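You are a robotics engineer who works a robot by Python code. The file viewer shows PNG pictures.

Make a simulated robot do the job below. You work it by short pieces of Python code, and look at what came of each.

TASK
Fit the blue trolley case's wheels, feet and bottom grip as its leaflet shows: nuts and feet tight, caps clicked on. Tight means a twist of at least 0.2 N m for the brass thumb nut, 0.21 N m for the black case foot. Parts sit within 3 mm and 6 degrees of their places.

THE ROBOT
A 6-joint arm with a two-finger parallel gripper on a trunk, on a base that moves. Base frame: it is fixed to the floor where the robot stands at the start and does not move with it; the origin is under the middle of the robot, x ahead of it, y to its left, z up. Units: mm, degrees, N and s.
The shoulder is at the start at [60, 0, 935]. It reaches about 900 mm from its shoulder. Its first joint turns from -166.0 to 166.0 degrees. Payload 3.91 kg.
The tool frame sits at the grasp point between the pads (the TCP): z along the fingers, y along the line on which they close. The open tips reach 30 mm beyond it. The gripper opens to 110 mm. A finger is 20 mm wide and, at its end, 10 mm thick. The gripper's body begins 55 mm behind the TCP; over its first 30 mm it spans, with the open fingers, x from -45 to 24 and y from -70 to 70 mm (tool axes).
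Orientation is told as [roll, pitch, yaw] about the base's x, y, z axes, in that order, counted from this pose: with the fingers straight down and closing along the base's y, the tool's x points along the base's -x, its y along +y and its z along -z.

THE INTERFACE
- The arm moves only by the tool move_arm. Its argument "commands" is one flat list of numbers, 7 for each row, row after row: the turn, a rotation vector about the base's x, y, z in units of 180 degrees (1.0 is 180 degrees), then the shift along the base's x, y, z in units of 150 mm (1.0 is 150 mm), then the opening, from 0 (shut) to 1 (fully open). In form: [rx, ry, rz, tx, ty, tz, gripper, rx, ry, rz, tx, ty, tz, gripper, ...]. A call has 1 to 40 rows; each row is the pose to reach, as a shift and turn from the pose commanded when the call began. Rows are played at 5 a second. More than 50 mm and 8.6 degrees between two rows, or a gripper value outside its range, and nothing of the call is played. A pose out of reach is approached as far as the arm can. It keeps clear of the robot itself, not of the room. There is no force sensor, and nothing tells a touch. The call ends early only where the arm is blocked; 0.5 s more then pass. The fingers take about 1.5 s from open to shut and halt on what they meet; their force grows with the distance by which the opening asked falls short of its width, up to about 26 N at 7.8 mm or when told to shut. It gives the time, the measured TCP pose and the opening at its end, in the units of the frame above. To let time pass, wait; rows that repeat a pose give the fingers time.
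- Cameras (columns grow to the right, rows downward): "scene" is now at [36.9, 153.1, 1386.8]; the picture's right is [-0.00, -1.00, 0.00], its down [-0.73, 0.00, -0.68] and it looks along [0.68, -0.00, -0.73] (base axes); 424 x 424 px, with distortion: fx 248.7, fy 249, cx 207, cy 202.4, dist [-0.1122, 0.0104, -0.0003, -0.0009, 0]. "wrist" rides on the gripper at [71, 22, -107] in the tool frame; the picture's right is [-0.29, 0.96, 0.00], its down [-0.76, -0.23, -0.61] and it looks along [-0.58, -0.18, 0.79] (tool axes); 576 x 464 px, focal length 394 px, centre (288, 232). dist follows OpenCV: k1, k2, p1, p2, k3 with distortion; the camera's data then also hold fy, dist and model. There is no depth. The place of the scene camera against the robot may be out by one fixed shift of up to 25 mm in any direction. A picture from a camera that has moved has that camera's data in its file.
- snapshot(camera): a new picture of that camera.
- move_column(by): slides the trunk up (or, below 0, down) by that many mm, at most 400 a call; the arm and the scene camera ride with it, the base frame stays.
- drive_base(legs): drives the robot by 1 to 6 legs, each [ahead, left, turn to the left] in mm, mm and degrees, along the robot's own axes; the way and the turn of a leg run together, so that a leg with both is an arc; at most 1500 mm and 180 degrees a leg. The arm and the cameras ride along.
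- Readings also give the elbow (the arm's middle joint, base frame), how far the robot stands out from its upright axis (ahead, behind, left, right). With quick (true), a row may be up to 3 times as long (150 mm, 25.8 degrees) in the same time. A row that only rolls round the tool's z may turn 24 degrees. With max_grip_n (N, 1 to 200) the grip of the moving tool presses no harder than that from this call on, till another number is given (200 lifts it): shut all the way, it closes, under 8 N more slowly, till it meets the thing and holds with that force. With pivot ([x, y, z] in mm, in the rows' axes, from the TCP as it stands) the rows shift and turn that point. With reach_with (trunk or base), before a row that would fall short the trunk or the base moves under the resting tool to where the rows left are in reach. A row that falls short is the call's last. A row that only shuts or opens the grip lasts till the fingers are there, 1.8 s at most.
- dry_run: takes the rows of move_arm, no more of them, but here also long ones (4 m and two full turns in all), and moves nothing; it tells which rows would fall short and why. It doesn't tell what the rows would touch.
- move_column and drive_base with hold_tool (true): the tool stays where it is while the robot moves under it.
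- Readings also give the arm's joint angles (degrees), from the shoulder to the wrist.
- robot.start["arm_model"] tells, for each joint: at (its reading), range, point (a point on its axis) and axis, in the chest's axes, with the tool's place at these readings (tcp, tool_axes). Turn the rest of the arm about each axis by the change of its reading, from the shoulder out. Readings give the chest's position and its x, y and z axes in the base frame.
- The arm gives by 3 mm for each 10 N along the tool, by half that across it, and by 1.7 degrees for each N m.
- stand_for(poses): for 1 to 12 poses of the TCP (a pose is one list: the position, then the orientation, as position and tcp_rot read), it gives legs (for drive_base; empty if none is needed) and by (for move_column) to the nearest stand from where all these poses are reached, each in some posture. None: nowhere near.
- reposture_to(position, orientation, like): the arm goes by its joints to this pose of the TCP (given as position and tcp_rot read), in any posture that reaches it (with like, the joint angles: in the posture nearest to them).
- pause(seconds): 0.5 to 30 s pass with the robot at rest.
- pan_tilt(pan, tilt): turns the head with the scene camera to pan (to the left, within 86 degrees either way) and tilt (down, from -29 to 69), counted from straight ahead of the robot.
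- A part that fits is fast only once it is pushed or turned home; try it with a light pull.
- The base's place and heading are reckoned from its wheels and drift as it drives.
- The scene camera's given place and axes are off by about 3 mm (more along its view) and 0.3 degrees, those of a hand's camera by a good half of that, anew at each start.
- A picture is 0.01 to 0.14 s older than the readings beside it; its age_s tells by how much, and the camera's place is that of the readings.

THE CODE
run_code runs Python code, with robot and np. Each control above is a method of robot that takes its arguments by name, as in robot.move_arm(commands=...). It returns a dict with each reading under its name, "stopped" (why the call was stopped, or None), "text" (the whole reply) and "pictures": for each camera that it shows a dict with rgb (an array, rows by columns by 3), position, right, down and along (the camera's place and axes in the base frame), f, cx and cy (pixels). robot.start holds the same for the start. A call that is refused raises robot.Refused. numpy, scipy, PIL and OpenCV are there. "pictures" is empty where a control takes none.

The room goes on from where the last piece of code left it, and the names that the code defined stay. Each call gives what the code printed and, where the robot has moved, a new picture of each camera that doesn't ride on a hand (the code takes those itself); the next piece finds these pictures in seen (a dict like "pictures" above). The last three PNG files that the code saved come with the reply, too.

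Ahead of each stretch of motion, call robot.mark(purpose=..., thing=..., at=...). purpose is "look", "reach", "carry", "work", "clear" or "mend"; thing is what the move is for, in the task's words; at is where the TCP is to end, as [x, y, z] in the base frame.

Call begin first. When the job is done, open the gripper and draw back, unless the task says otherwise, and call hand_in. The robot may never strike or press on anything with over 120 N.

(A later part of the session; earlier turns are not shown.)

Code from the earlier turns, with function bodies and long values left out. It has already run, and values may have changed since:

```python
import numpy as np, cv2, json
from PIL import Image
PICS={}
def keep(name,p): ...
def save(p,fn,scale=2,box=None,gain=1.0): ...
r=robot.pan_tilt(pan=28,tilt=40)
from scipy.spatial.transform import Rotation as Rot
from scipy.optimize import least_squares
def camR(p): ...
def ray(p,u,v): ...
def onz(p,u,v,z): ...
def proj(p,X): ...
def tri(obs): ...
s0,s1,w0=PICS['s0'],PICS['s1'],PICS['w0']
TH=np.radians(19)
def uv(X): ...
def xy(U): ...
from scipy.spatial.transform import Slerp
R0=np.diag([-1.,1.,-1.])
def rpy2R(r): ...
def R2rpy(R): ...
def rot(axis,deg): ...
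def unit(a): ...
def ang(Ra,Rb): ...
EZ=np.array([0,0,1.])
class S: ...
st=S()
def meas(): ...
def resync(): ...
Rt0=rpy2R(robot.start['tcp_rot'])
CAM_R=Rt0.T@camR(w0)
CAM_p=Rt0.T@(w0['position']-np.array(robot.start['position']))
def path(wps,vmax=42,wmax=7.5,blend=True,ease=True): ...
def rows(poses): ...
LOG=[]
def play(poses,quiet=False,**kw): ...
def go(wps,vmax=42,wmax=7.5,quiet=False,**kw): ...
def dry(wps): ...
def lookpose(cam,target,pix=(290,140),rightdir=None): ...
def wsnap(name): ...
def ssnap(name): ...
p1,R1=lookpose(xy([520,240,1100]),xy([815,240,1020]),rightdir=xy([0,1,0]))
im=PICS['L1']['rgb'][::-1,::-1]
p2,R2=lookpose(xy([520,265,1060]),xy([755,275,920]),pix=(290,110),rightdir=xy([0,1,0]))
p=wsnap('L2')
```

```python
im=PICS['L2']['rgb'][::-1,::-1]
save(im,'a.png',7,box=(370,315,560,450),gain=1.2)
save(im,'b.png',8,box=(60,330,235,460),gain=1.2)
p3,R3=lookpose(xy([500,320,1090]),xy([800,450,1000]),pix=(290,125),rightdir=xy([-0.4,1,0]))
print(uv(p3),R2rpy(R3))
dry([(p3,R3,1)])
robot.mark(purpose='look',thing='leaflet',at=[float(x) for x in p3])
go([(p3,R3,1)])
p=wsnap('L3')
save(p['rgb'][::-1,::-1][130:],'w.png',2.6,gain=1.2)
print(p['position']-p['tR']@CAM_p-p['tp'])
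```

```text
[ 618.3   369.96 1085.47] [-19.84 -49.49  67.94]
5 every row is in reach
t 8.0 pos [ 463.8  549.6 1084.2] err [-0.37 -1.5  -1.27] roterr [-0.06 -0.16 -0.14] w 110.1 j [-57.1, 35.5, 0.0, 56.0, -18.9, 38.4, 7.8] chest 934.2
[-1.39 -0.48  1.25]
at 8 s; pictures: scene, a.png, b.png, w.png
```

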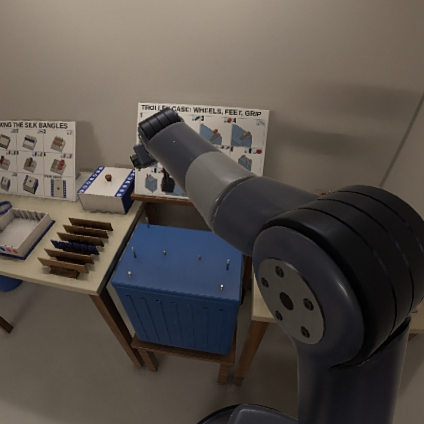

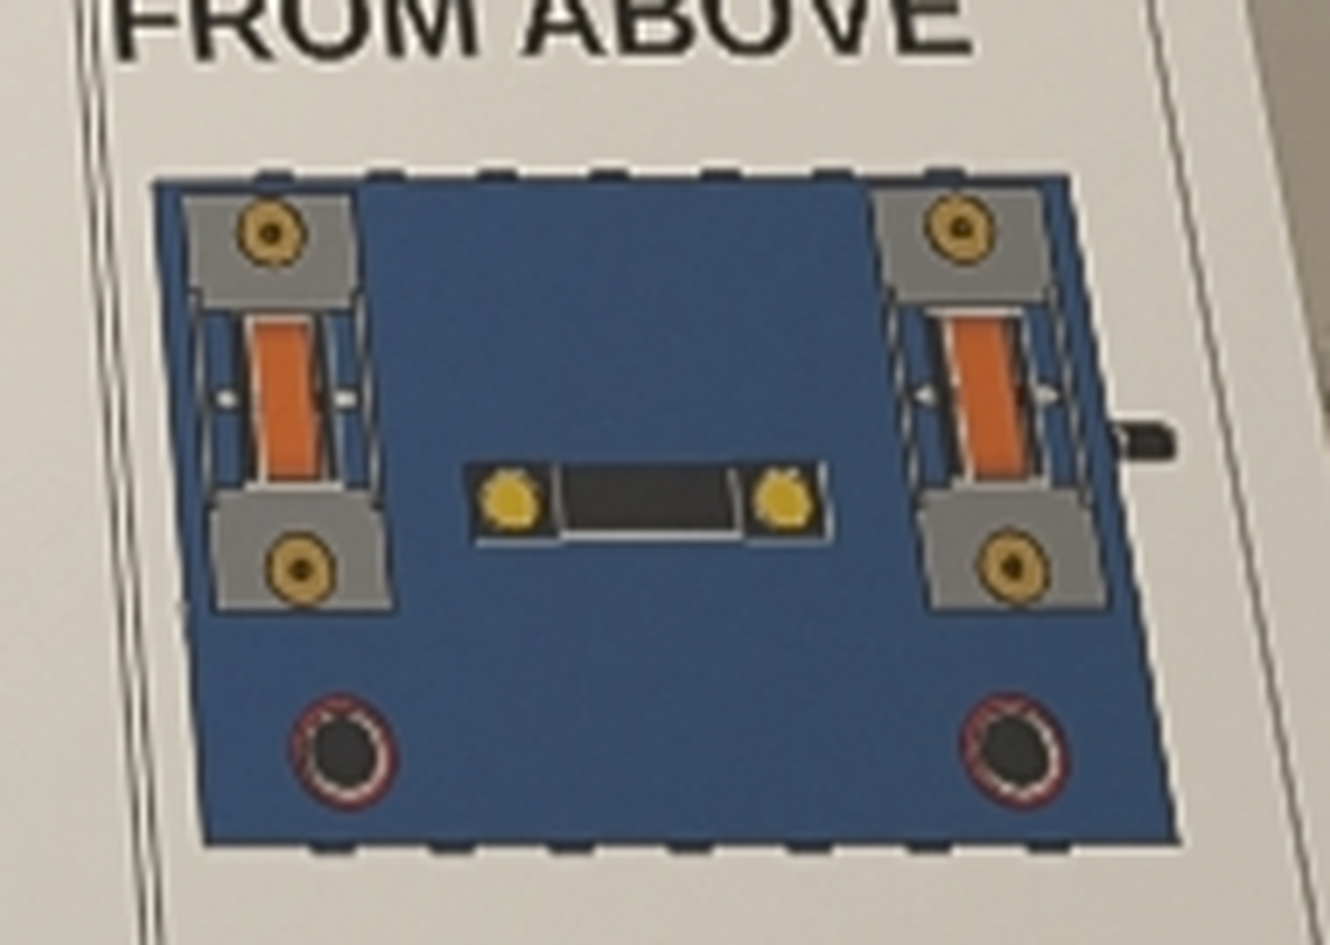

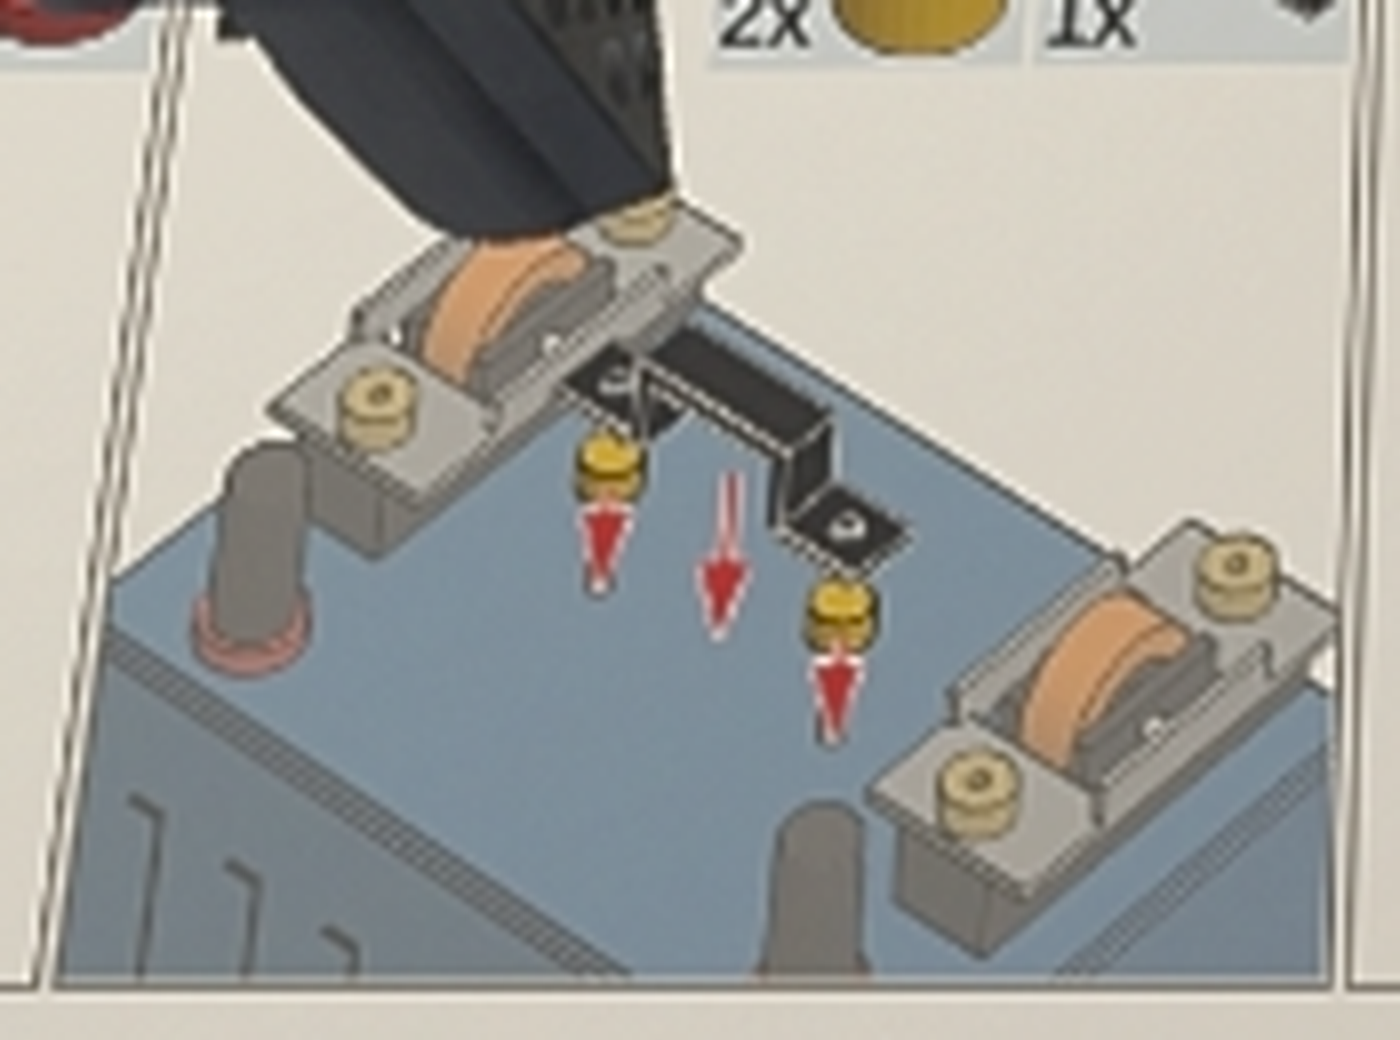

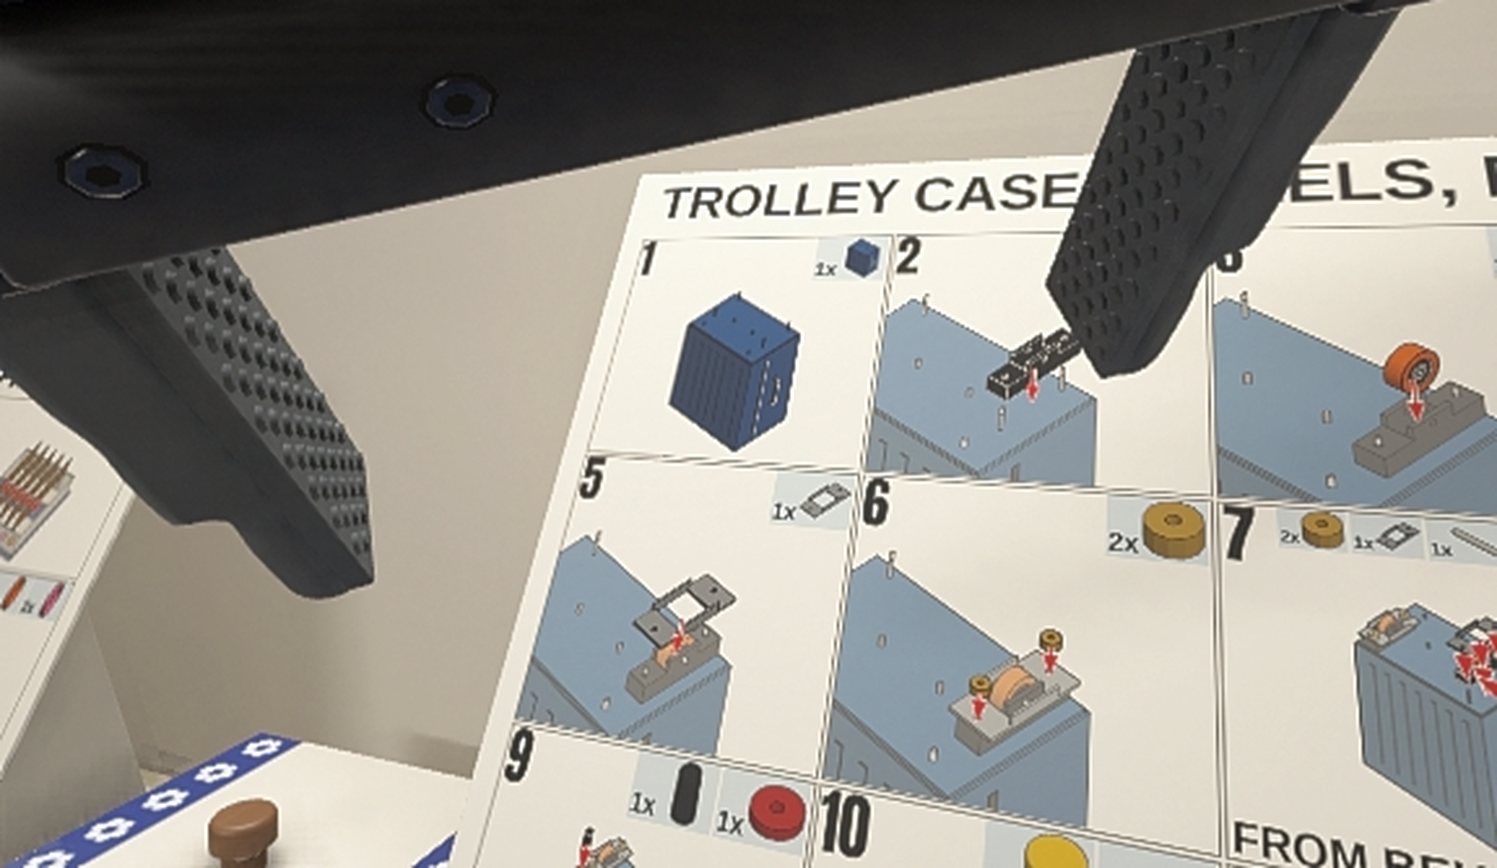

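```python
for k in ['L1','L2','L3']:
    p=PICS[k]
    Rc=camR(p)
    print(k,'cam in cmd tool',p['cR'].T@(p['position']-p['cp']),'in read tool',p['tR'].T@(p['position']-p['tp']),
      'rot vs cmd',np.degrees(Rot.from_matrix(p['cR'].T@Rc@CAM_R.T).as_rotvec()),'vs read',np.degrees(Rot.from_matrix(p['tR'].T@Rc@CAM_R.T).as_rotvec()))
q=robot.snapshot(camera='wrist'); print(q['text'], q['pictures']['wrist']['position'],PICS['L3']['position'])
print(st.last['text'])
print(list(st.last['pictures'].keys()), st.last['pictures'].get('wrist',{}).get('position'))
im=PICS['L3']['rgb'][::-1,::-1]
save(im,'a.png',7,box=(195,300,430,450),gain=1.2)
print(np.abs(q['pictures']['wrist']['rgb'].astype(float)-PICS['L3']['rgb']).mean())
```

```text
L1 cam in cmd tool [  76.02   21.74 -107.44] in read tool [  71.67   23.01 -106.93] rot vs cmd [-0.2   0.07  0.03] vs read [-0.03 -0.09  0.05]
L2 cam in cmd tool [  73.26   22.61 -105.36] in read tool [  71.85   24.1  -106.55] rot vs cmd [-0.2   0.05  0.05] vs read [-0.19  0.03 -0.01]
L3 cam in cmd tool [  73.19   22.8  -106.39] in read tool [  71.17   22.78 -106.26] rot vs cmd [-0.01 -0.16  0.12] vs read [-0.22 -0.13  0.15]
taken [ 366.6  463.6 1089.8] [ 366.6  463.6 1089.8]
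time_s: 8.0
position: [463.8, 549.6, 1084.2]
tcp_rot: [-20.1, -49.5, 68.0]
gripper_width: 110.1
joint angles: [-57.1, 35.5, 0.0, 56.0, -18.9, 38.4, 7.8]
elbow: [162.8, 156.8, 1246.5]
joints allow a turn about the tool's z of: [160.0, -180.0]
trunk travel left (down, up): [-375.0, 215.0]
robot x, y, heading: [1.7, -3.9, -0.1]
stands out: [535.0, 296.0, 610.0, 296.0]
chest position: [0.5, 0.9, 934.2]
chest axes: [[1.0, 0.0, -0.0004], [0.0, 1.0, -0.0015], [0.0004, 0.0015, 1.0]]
head pan, tilt: [27.9, 40.0]
[] None
7.932387701548532
at 8 s; pictures: a.png
```

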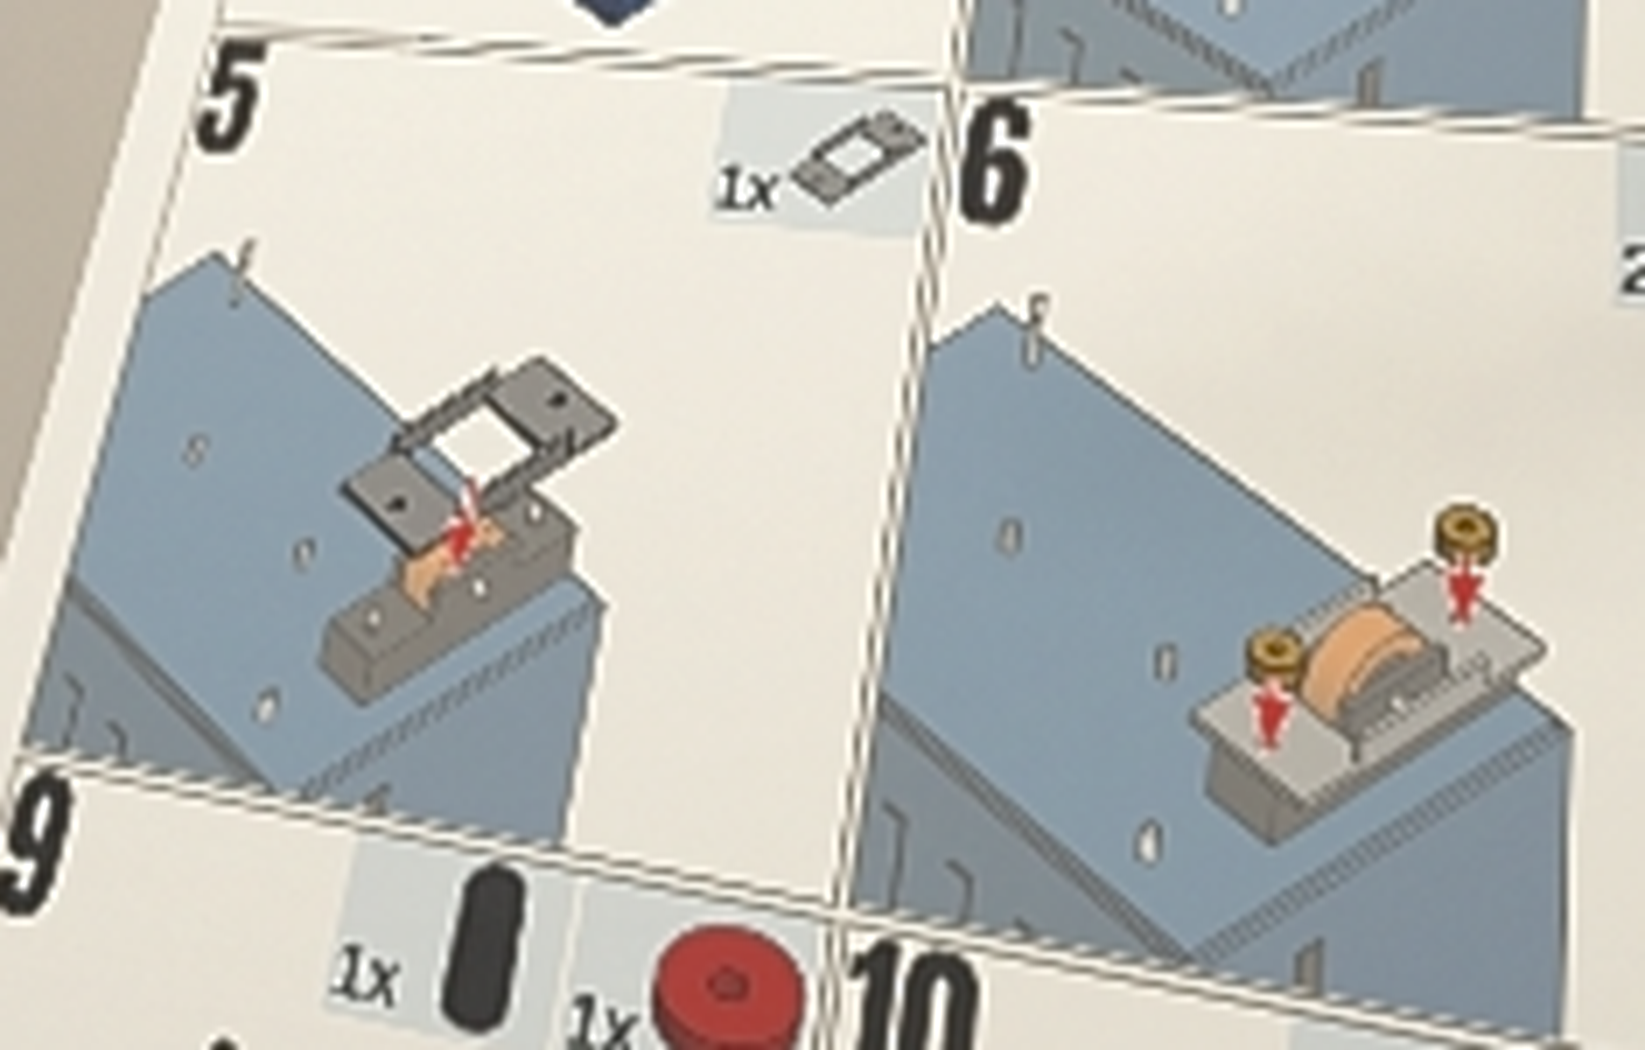

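```python
def draw(p,items,fn,scale=3,box=None,gain=1.3):
    im=(255*np.clip(p['rgb']/255.,0,1)**(1/gain)).astype(np.uint8)
    x0,y0,x1,y1=box if box else (0,0,im.shape[1],im.shape[0])
    im=cv2.resize(im[y0:y1,x0:x1],None,fx=scale,fy=scale,interpolation=cv2.INTER_CUBIC)
    for it in items:
        X,col=it[0],it[1]
        q=proj(p,X); q=(q-[x0,y0]+OFF)*scale-0.5
        if not np.all(np.abs(q)<2e4): continue
        if len(q)==1: cv2.circle(im,tuple(np.round(q[0]*16).astype(int)),3*16,col,1,cv2.LINE_AA,4)
        else: cv2.polylines(im,[np.round(q*16).astype(np.int32)],False,col,1,cv2.LINE_AA,4)
    if fn: Image.fromarray(im).save(fn)
    return im
OFF=0.0
def circ(c,r,n=48,ax=EZ):
    ax=unit(ax); a=np.cross(ax,[1,0,0] if abs(ax[0])<0.9 else [0,1,0]); a=unit(a); b=np.cross(ax,a)
    t=np.linspace(0,2*np.pi,n+1); return np.array(c,float)+r*(np.outer(np.cos(t),a)+np.outer(np.sin(t),b))
def fingers(tp,tR,w,tip=30):
    out=[]
    for sg in(1,-1):
        q=np.array([[10,sg*w/2,-20],[10,sg*w/2,tip],[-10,sg*w/2,tip],[-10,sg*w/2,-20]],float)
        out.append((tp+q@tR.T,(0,255,0)))
    return out
it=fingers(np.array(robot.start['position']),Rt0,110)+[(circ([0,0,z],296),c) for z,c in((0,(255,0,0)),(150,(255,255,0)),(300,(0,255,255)))]
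draw(s0,it,'a.png',3,gain=1.6)
draw(w0,it[:2],'b.png',2.5)
```

```text
at 8 s; pictures: a.png, b.png
```

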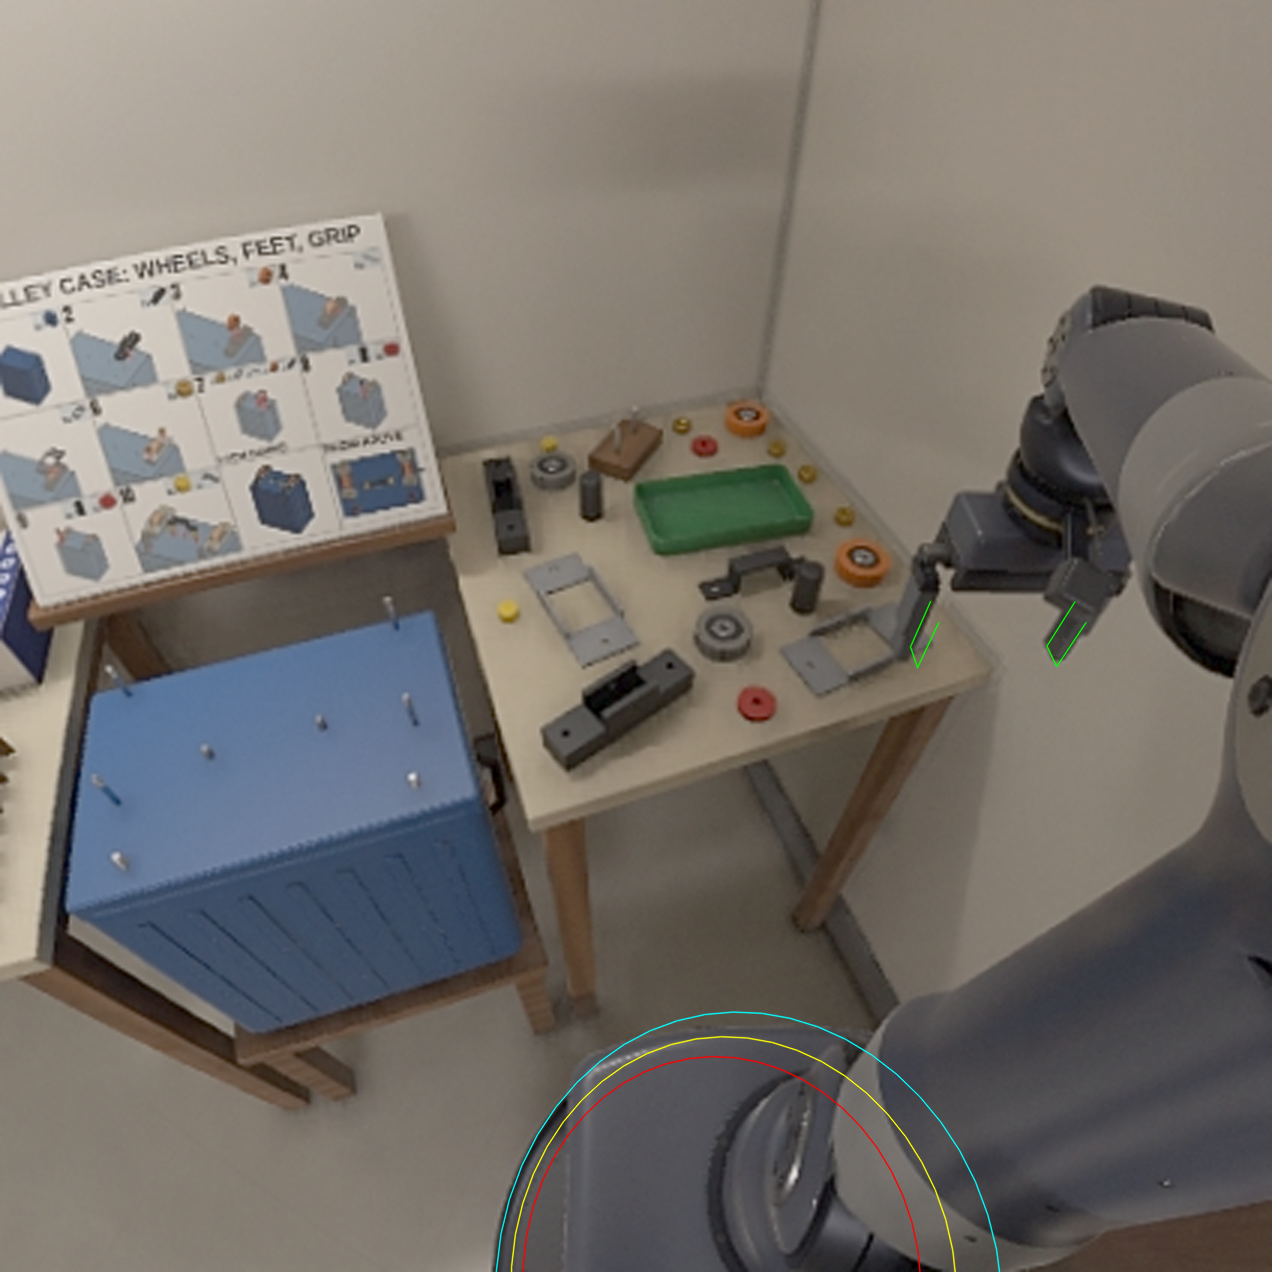

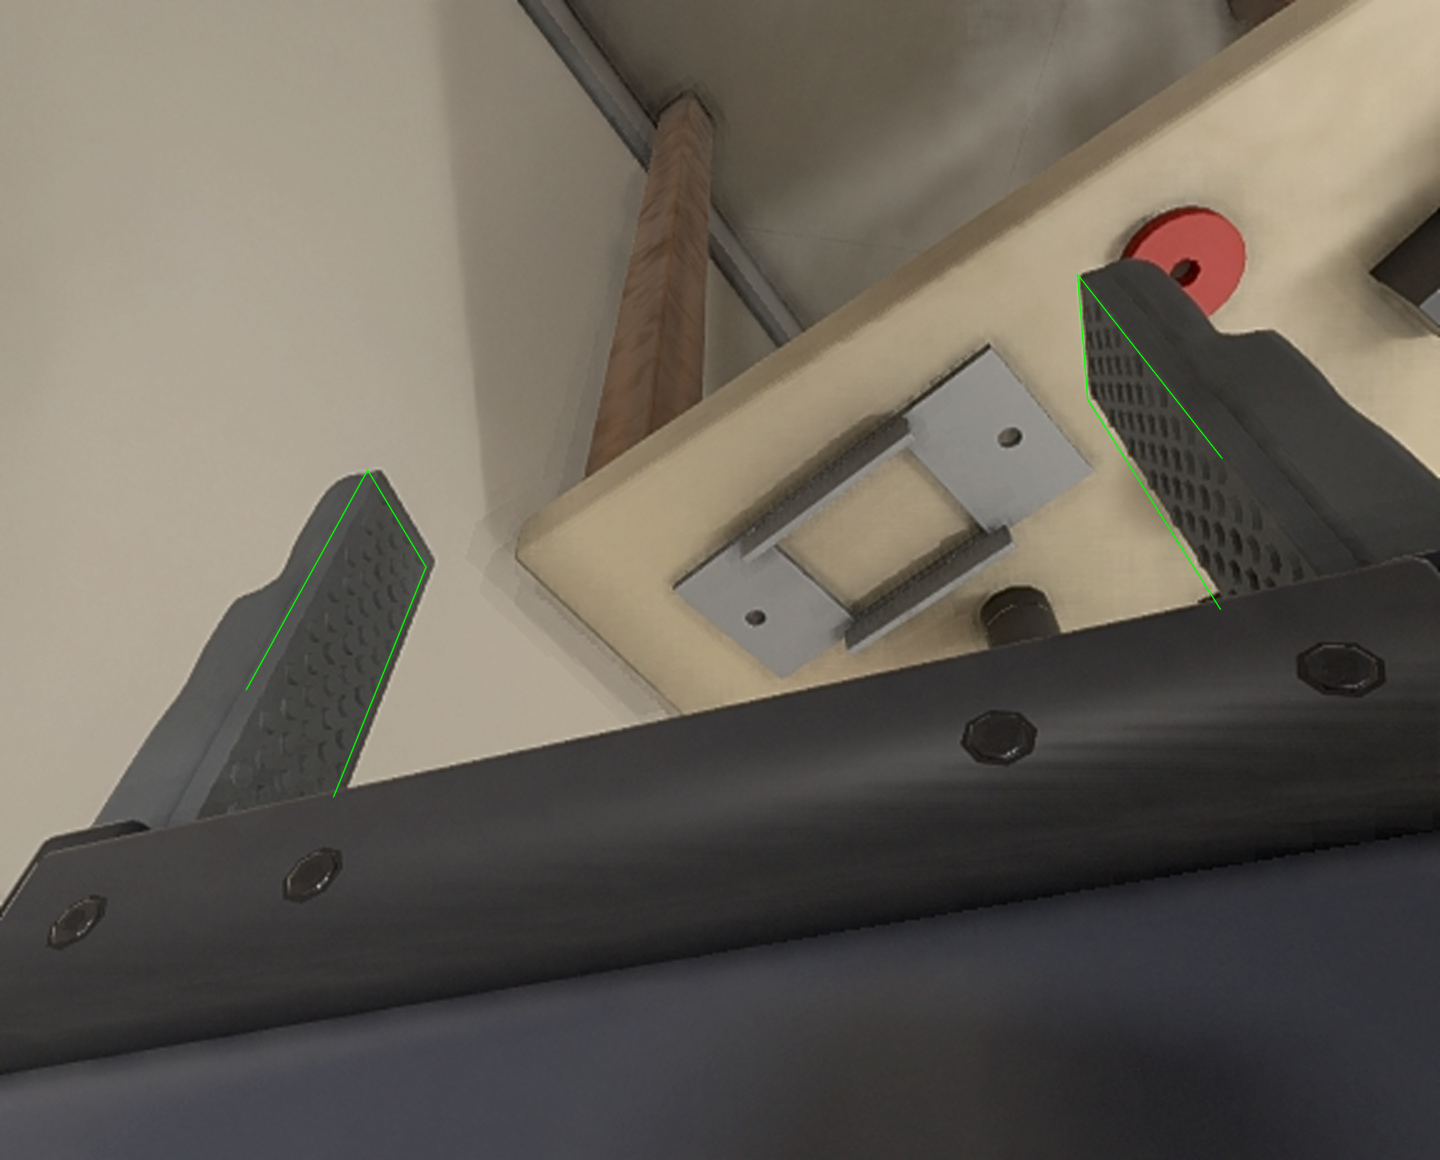

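```python
for k,(a,b) in {'legFR_near':(692,91),'legFR_l':(712,118),'legFR_r':(657,116),'skirt_floor':(556,0),'skirt_floor2':(808,330),'legFL':(1232,18),'legFL2':(1258,25)}.items(): print(k,uv(onz(w0,a/2.5,b/2.5,0)))
for z in (60,80,100): print('skirt top wall side',z,uv(onz(w0,518/2.5,0,z)),uv(onz(w0,782/2.5,345/2.5,z)))
for z in (760,775): print(z,uv(onz(w0,520/2.5,562/2.5,z)),uv(onz(w0,682/2.5,715/2.5,z)),uv(onz(w0,1010/2.5,437/2.5,z)),uv(onz(w0,756/2.5,617/2.5,z)))
AM=robot.start['arm_model']
JI=[0,1,3,4,5,6]
def fk(q):
    T=np.eye(4); pts=[]
    for j,i in enumerate(JI):
        a=unit(AM['axis'][i]); c=np.array(AM['point'][i]); Rj=rot(a,q[j]-AM['at'][i])
        pts.append(T[:3,:3]@c+T[:3,3])
        M=np.eye(4); M[:3,:3]=Rj; M[:3,3]=c-Rj@c; T=T@M
    return T[:3,:3]@np.array(AM['tcp'])+T[:3,3],T[:3,:3]@np.array(AM['tool_axes']).T,pts
LO=np.array([AM['range'][i][0] for i in JI]); HI=np.array([AM['range'][i][1] for i in JI])
def ik(p,R,base=(0,0,0),h=935,q0=None):
    Rb=rot(EZ,base[2]); pl=Rb.T@(np.array(p,float)-[base[0],base[1],h]); Rl=Rb.T@R
    W=pl-205*Rl[:,2]-[60,0,0]
    if q0 is None:
        az=np.degrees(np.arctan2(W[1],W[0])); best=None
        starts=[[-az,45,50,0,70,y] for y in(-120,0,120)]
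    else: starts=[q0]
    best=None
    for s_ in starts:
        def f(q):
            a,b,_=fk(q); return np.r_[a-pl,200*Rot.from_matrix(b@Rl.T).as_rotvec()]
        o=least_squares(f,np.clip(s_,LO+.1,HI-.1),bounds=(LO,HI),max_nfev=60)
        if best is None or o.cost<best.cost-1e-3: best=o
        if best.cost<1e-3: break
    return best.x,np.sqrt(2*best.cost),np.linalg.norm(W)
print(ik(st.p,st.R),st.last['joint angles'])
```

```text
legFR_near [ 415.49 -340.78    0.  ]
legFR_l [ 447.9  -339.25    0.  ]
legFR_r [ 413.26 -384.09    0.  ]
skirt_floor [ 274.43 -399.4     0.  ]
skirt_floor2 [ 700.04 -383.43    0.  ]
legFL [671.1  125.52   0.  ]
legFL2 [691.95 144.2    0.  ]
skirt top wall side 60 [ 253.31 -416.26   60.  ] [ 673.83 -406.2    60.  ]
skirt top wall side 80 [ 253.41 -411.96   80.  ] [ 665.83 -402.08   80.  ]
skirt top wall side 100 [ 253.52 -407.65  100.  ] [ 657.82 -397.97  100.  ]
760 [ 410.51 -406.66  760.  ] [ 523.47 -405.92  760.  ] [ 476.93 -211.54  760.  ] [ 493.93 -342.52  760.  ]
775 [ 403.76 -397.15  775.  ] [ 511.69 -396.44  775.  ] [ 467.22 -210.7   775.  ] [ 483.47 -335.86  775.  ]
(array([-57.17,  36.1 ,  54.99, -18.5 ,  38.98,   7.47]), np.float64(1.4540203497847511e-13), np.float64(593.1508998544216)) [-57.1, 35.5, 0.0, 56.0, -18.9, 38.4, 7.8]
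at 8 s; pictures: none, as the robot has not moved
```

```python
def tool(yaw_uv,tilt=0):
    """yaw (in the furniture's frame) of the hand's forward side; tilt>0 leans the fingers forward (camera low)"""
    return rot(EZ,np.degrees(TH)+yaw_uv)@rot([0,1,0],-tilt)@R0
pA=xy([470,290,1020]); RA=tool(22,0)
robot.mark(purpose='look',thing='blue trolley case',at=[float(x) for x in pA])
go([(pA,RA,1)])
p=wsnap('C1'); save(p,'w.png',2.5,gain=1.2)
```

```text
t 10.1 pos [ 348.8  426.8 1018.6] err [-1.18 -0.42 -1.4 ] roterr [ 0.27 -0.16  0.  ] w 110.1 j [-55.8, 33.6, 0.0, 56.5, 0.0, 89.7, 14.8] chest 934.2
at 10 s; pictures: scene, w.png
```

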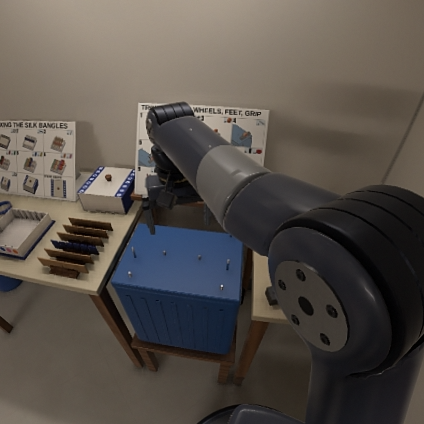

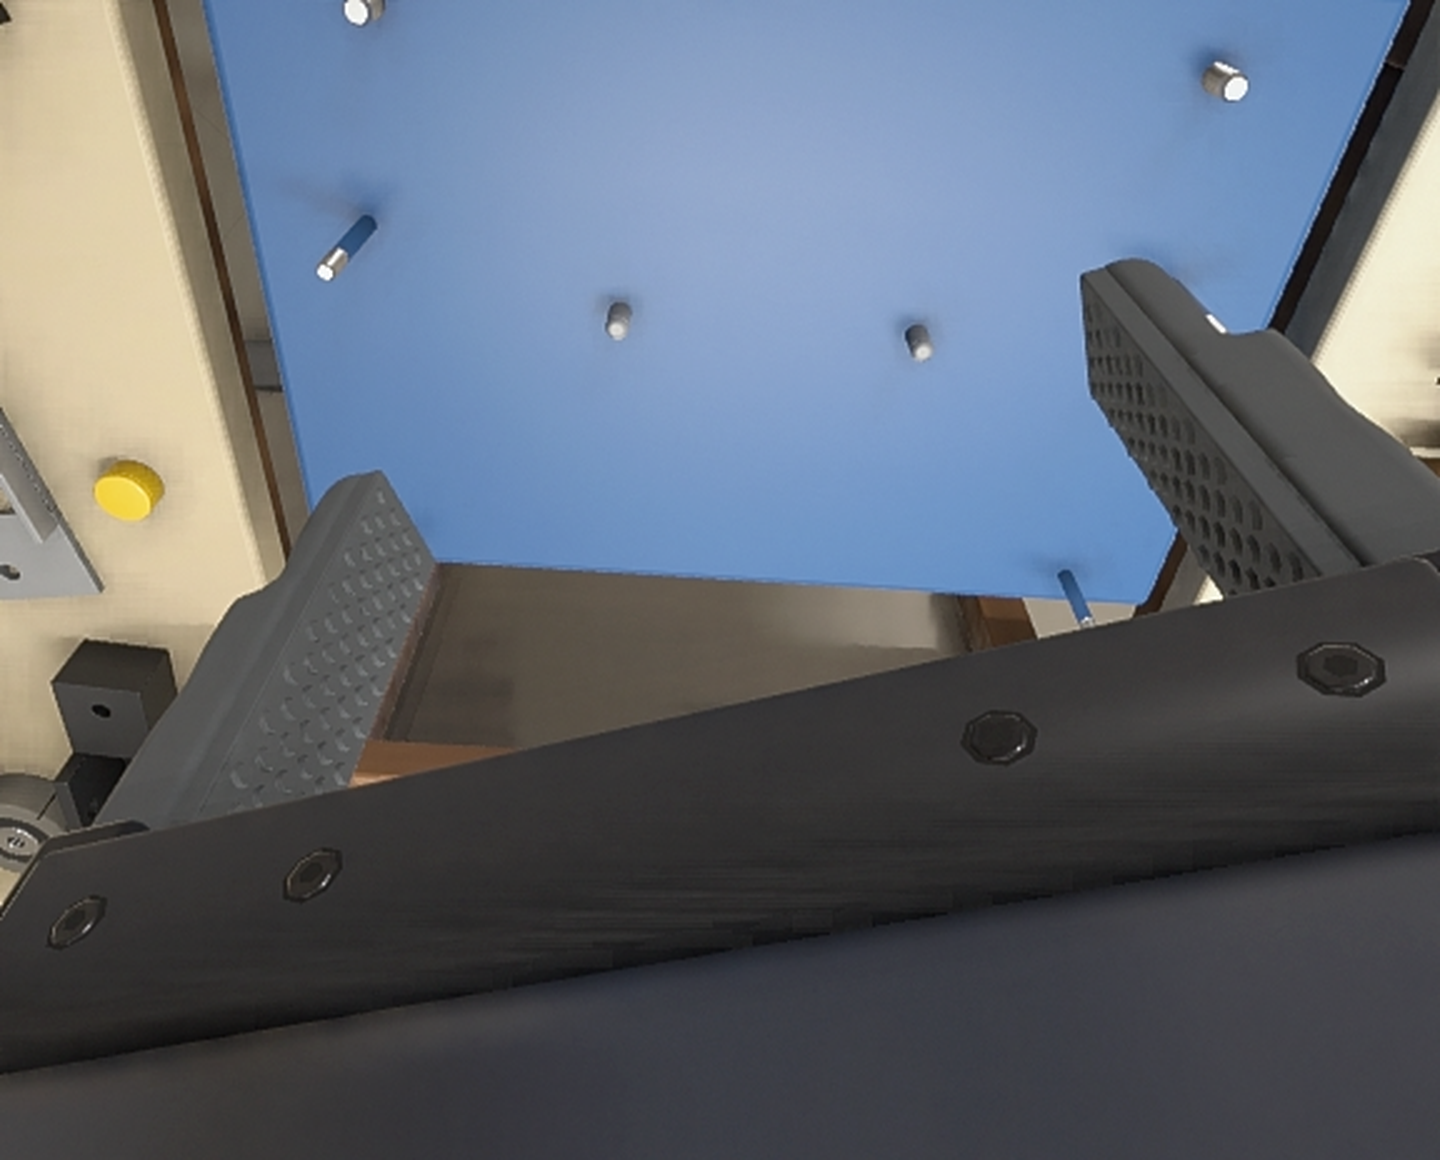

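```python
C1=PICS['C1']
obs={'gR':[(C1,617/2.5,329/2.5),(s1,598/3,768/3),(s0,320/3,718/3)],
'gL':[(C1,922/2.5,351/2.5),(s1,492/3,754/3),(s0,205/3,748/3)],
'fL':[(C1,1235/2.5,87/2.5),(s1,389/3,819/3),(s0,116/3,856/3)],
'fR':[(C1,357/2.5,11/2.5),(s1,664/3,858/3),(s0,413/3,777/3)],
'sR2t':[(C1,325/2.5,272/2.5),(s1,684/3,779/3),(s0,407/3,697/3)],
'sR2b':[(C1,368/2.5,222/2.5),(s1,681/3,808/3),(s0,413/3,723/3)],
'sL1b':[(C1,1065/2.5,575/2.5),(s1,445/3,682/3),(s0,129/3,694/3)],
'cBL':[(C1,1149/2.5,603/2.5),(s1,412/3,672/3),(s0,92/3,695/3)],
'yel1':[(C1,126/2.5,496/2.5),(s1,800/3,729/3),(s0,508/3,607/3)],
'hBh':[(C1,100/2.5,710/2.5),(s1,826/3,650/3),(s0,511/3,527/3)],
'grayw2':[(C1,16/2.5,842/2.5),(s1,884/3,602/3),(s0,552/3,465/3)],
'red':[(s0,756/3,703/3),(s1,1031/3,925/3),(w0,948/2,215/2)],
'hole':[(s0,811/3,664/3),(s1,1103/3,905/3),(w0,808/2,350/2)],
'hole2':[(s1,1222/3,901/3),(w0,756/2.5,617/2.5)]}
def shifted(p,d):
    if 'dist' in p: q=dict(p); q['position']=p['position']+d; return q
    return p
def res(d):
    out=[]
    for k,o in obs.items():
        oo=[(shifted(p,d),u,v) for p,u,v in o]; X,_=tri(oo)
        for p,u,v in oo: out+=list(proj(p,X)[0]-[u,v])
    for (a,b),X in (((903,652),[379,-60,963]),((1057,652),[379,-180,963])): out+=list(proj(shifted(s0,d),X)[0]-[a/3,b/3])
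    return np.r_[out,d/20]
o=least_squares(res,np.zeros(3)); DS=o.x; print(DS,np.std(o.fun))
for k,ob in obs.items():
    X,e=tri([(shifted(p,DS),u,v) for p,u,v in ob]); print(k,uv(X),e)
```

```text
[  3.19  -8.06 -14.89] 0.5299437399099574
gR [530.48 260.62 814.45] [0.94, 1.05, 1.94]
gL [525.84 362.43 820.68] [0.24, 1.18, 1.42]
fL [439.02 433.31 821.6 ] [0.35, 1.39, 1.34]
fR [443.51 187.54 814.92] [0.07, 0.95, 1.01]
sR2t [507.89 177.71 842.35] [0.28, 0.92, 1.06]
sR2b [505.42 179.34 804.06] [0.52, 1.77, 1.95]
sL1b [616.49 441.   815.46] [0.34, 2.0, 2.04]
cBL [636.04 486.32 804.72] [0.82, 3.52, 3.75]
yel1 [630.96  63.49 789.76] [1.13, 1.77, 2.84]
hBh [734.59  34.17 809.84] [0.54, 1.86, 1.98]
grayw2 [847.54 -45.38 799.44] [0.95, 1.82, 1.05]
red [ 439.24 -136.96  780.73] [0.93, 1.57, 0.64]
hole [ 464.21 -210.56  780.52] [1.37, 1.1, 0.32]
hole2 [ 479.42 -333.82  778.19] [1.51, 1.51]
at 10 s; pictures: none, as the robot has not moved
```

```python
robot.mark(purpose='reach',thing='wheel housing',at=[float(x) for x in pA])
r=robot.drive_base(legs=[[112,-4,0],[0,0,19]],hold_tool=True); print(r['text']); st.last=r
if not r['stopped']:
    r=robot.move_column(by=70,hold_tool=True); print(r['text']); st.last=r
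    r=robot.pan_tilt(pan=0,tilt=52); st.last=r
resync()
p=wsnap('C2'); save(p,'w.png',2.5,gain=1.2)
p=ssnap('s2'); save(p,'s.png',3,gain=1.3)
```

```text
time_s: 15.7
position: [349.4, 426.0, 1018.6]
tcp_rot: [-0.1, 0.2, 40.9]
gripper_width: 110.1
joint angles: [-47.3, 23.1, 0.0, 71.5, 0.1, 85.6, 25.3]
elbow: [218.1, 122.0, 1279.5]
trunk travel left (down, up): [-375.0, 215.0]
robot x, y, heading: [108.4, -3.1, 19.0]
stands out: [418.0, 296.0, 399.0, 296.0]
chest position: [113.1, -2.2, 935.0]
chest axes: [[0.9463, 0.3233, -0.0003], [-0.3233, 0.9463, -0.0011], [-0.0001, 0.0012, 1.0]]
head pan, tilt: [27.9, 40.0]
time_s: 17.5
position: [350.6, 426.8, 1017.3]
tcp_rot: [-0.1, 0.3, 40.9]
gripper_width: 110.1
joint angles: [-47.4, 26.1, 0.0, 79.9, 0.1, 74.3, 25.3]
elbow: [222.3, 137.0, 1343.9]
trunk travel left (down, up): [-445.0, 145.0]
robot x, y, heading: [108.4, -3.1, 18.9]
stands out: [418.0, 296.0, 400.0, 296.0]
chest position: [113.0, -2.2, 1004.1]
chest axes: [[0.9464, 0.3229, -0.0004], [-0.3229, 0.9464, -0.0012], [0.0, 0.0013, 1.0]]
head pan, tilt: [27.9, 40.0]
at 19 s; pictures: scene, w.png, s.png
```

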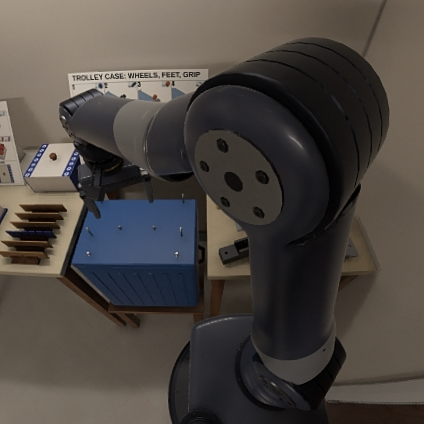

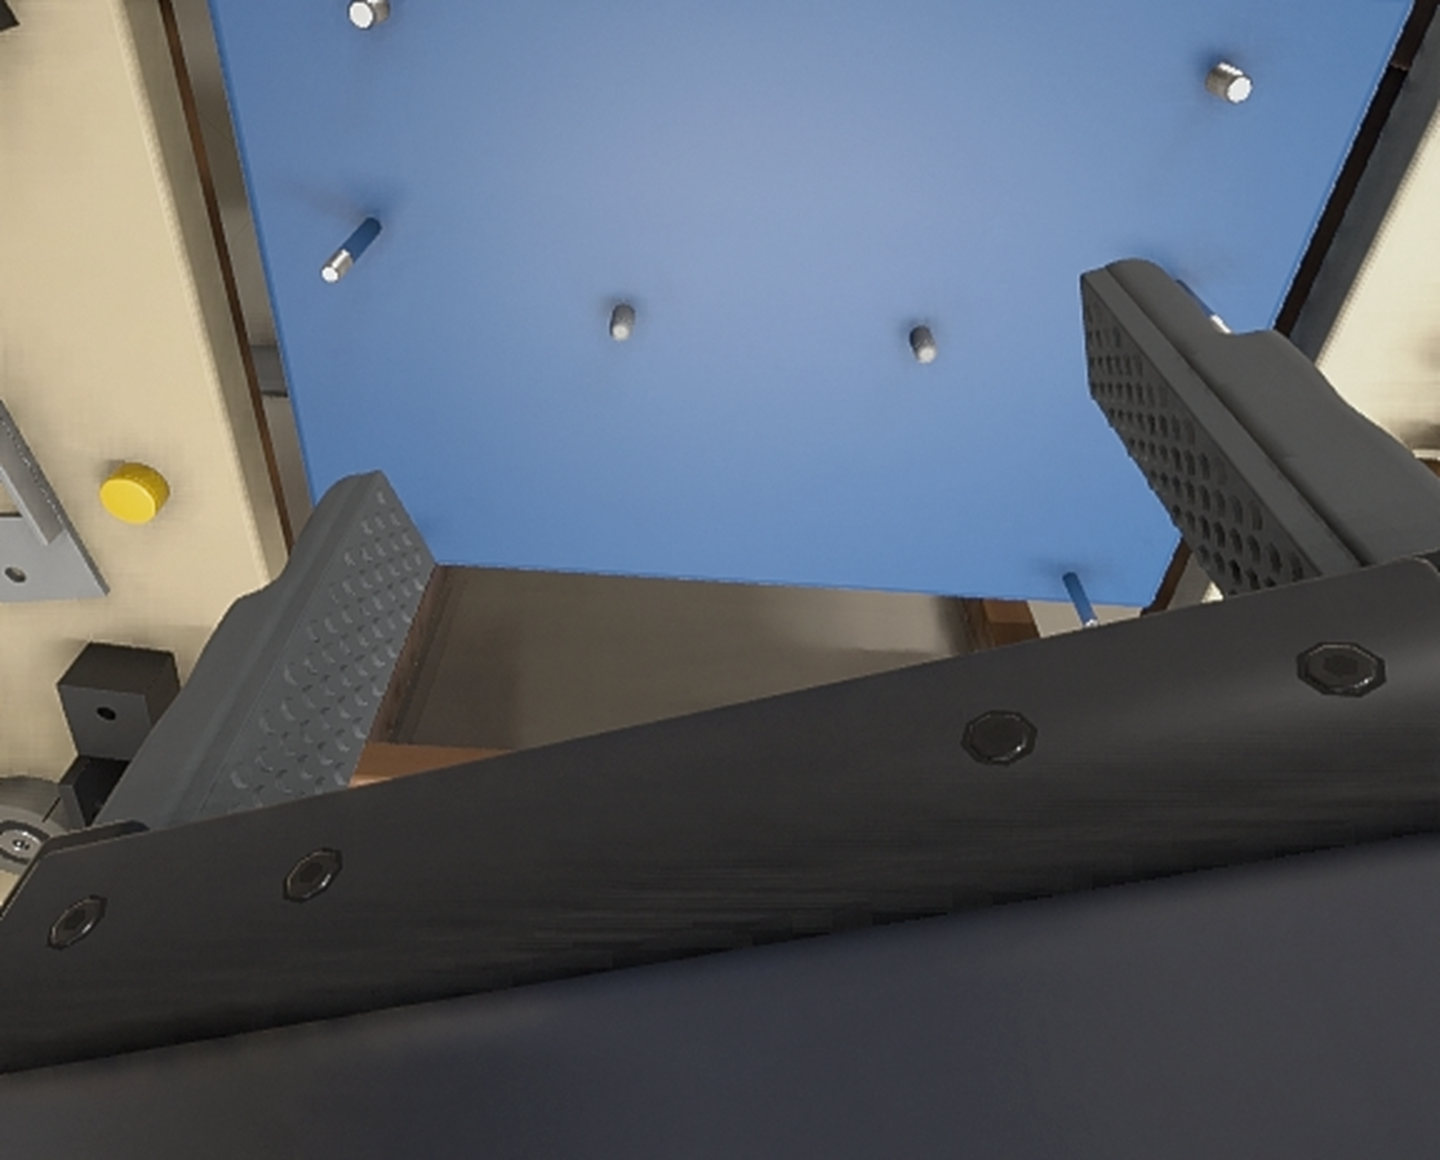

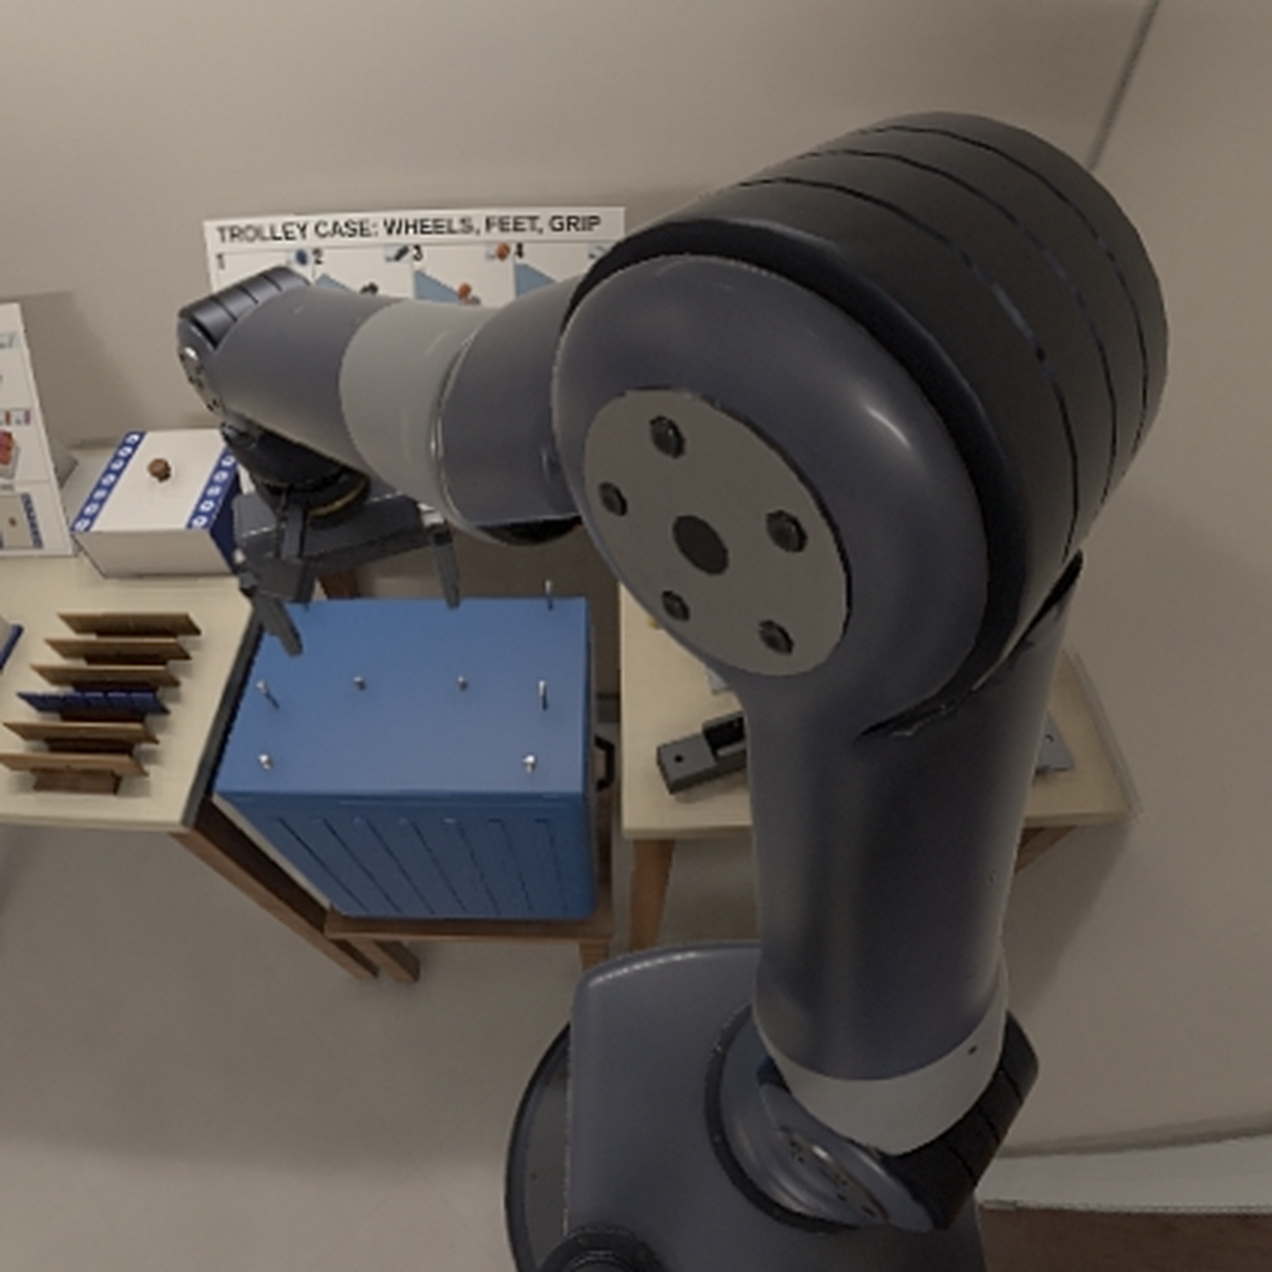

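```python
BASE=(113,-2,18.9); H=1004
robot.mark(purpose='reach',thing='wheel housing',at=[float(x) for x in xy([800,25,815])])
go([(xy([535,205,930]),tool(12,0),1)])
p=wsnap('C3'); save(p,'a.png',2.5,gain=1.2)
go([(xy([665,90,940]),tool(6,0),1)])
p=wsnap('H1'); save(p,'b.png',2.5,gain=1.2)
```

```text
t 20.9 pos [439.6 369.1 931.3] err [0.49 1.09 1.3 ] roterr [-0.17 -0.1   0.2 ] w 110.1 j [-33.7, 31.9, 0.0, 87.8, -0.2, 60.3, 21.5] chest 1004.1
t 22.6 pos [601.1 300.1 938.2] err [ 1.63 -1.5  -1.8 ] roterr [ 0.18  0.08 -0.1 ] w 110.1 j [-14.6, 41.1, 0.0, 71.1, 0.2, 67.9, 8.4] chest 1004.0
at 23 s; pictures: scene, a.png, b.png
```

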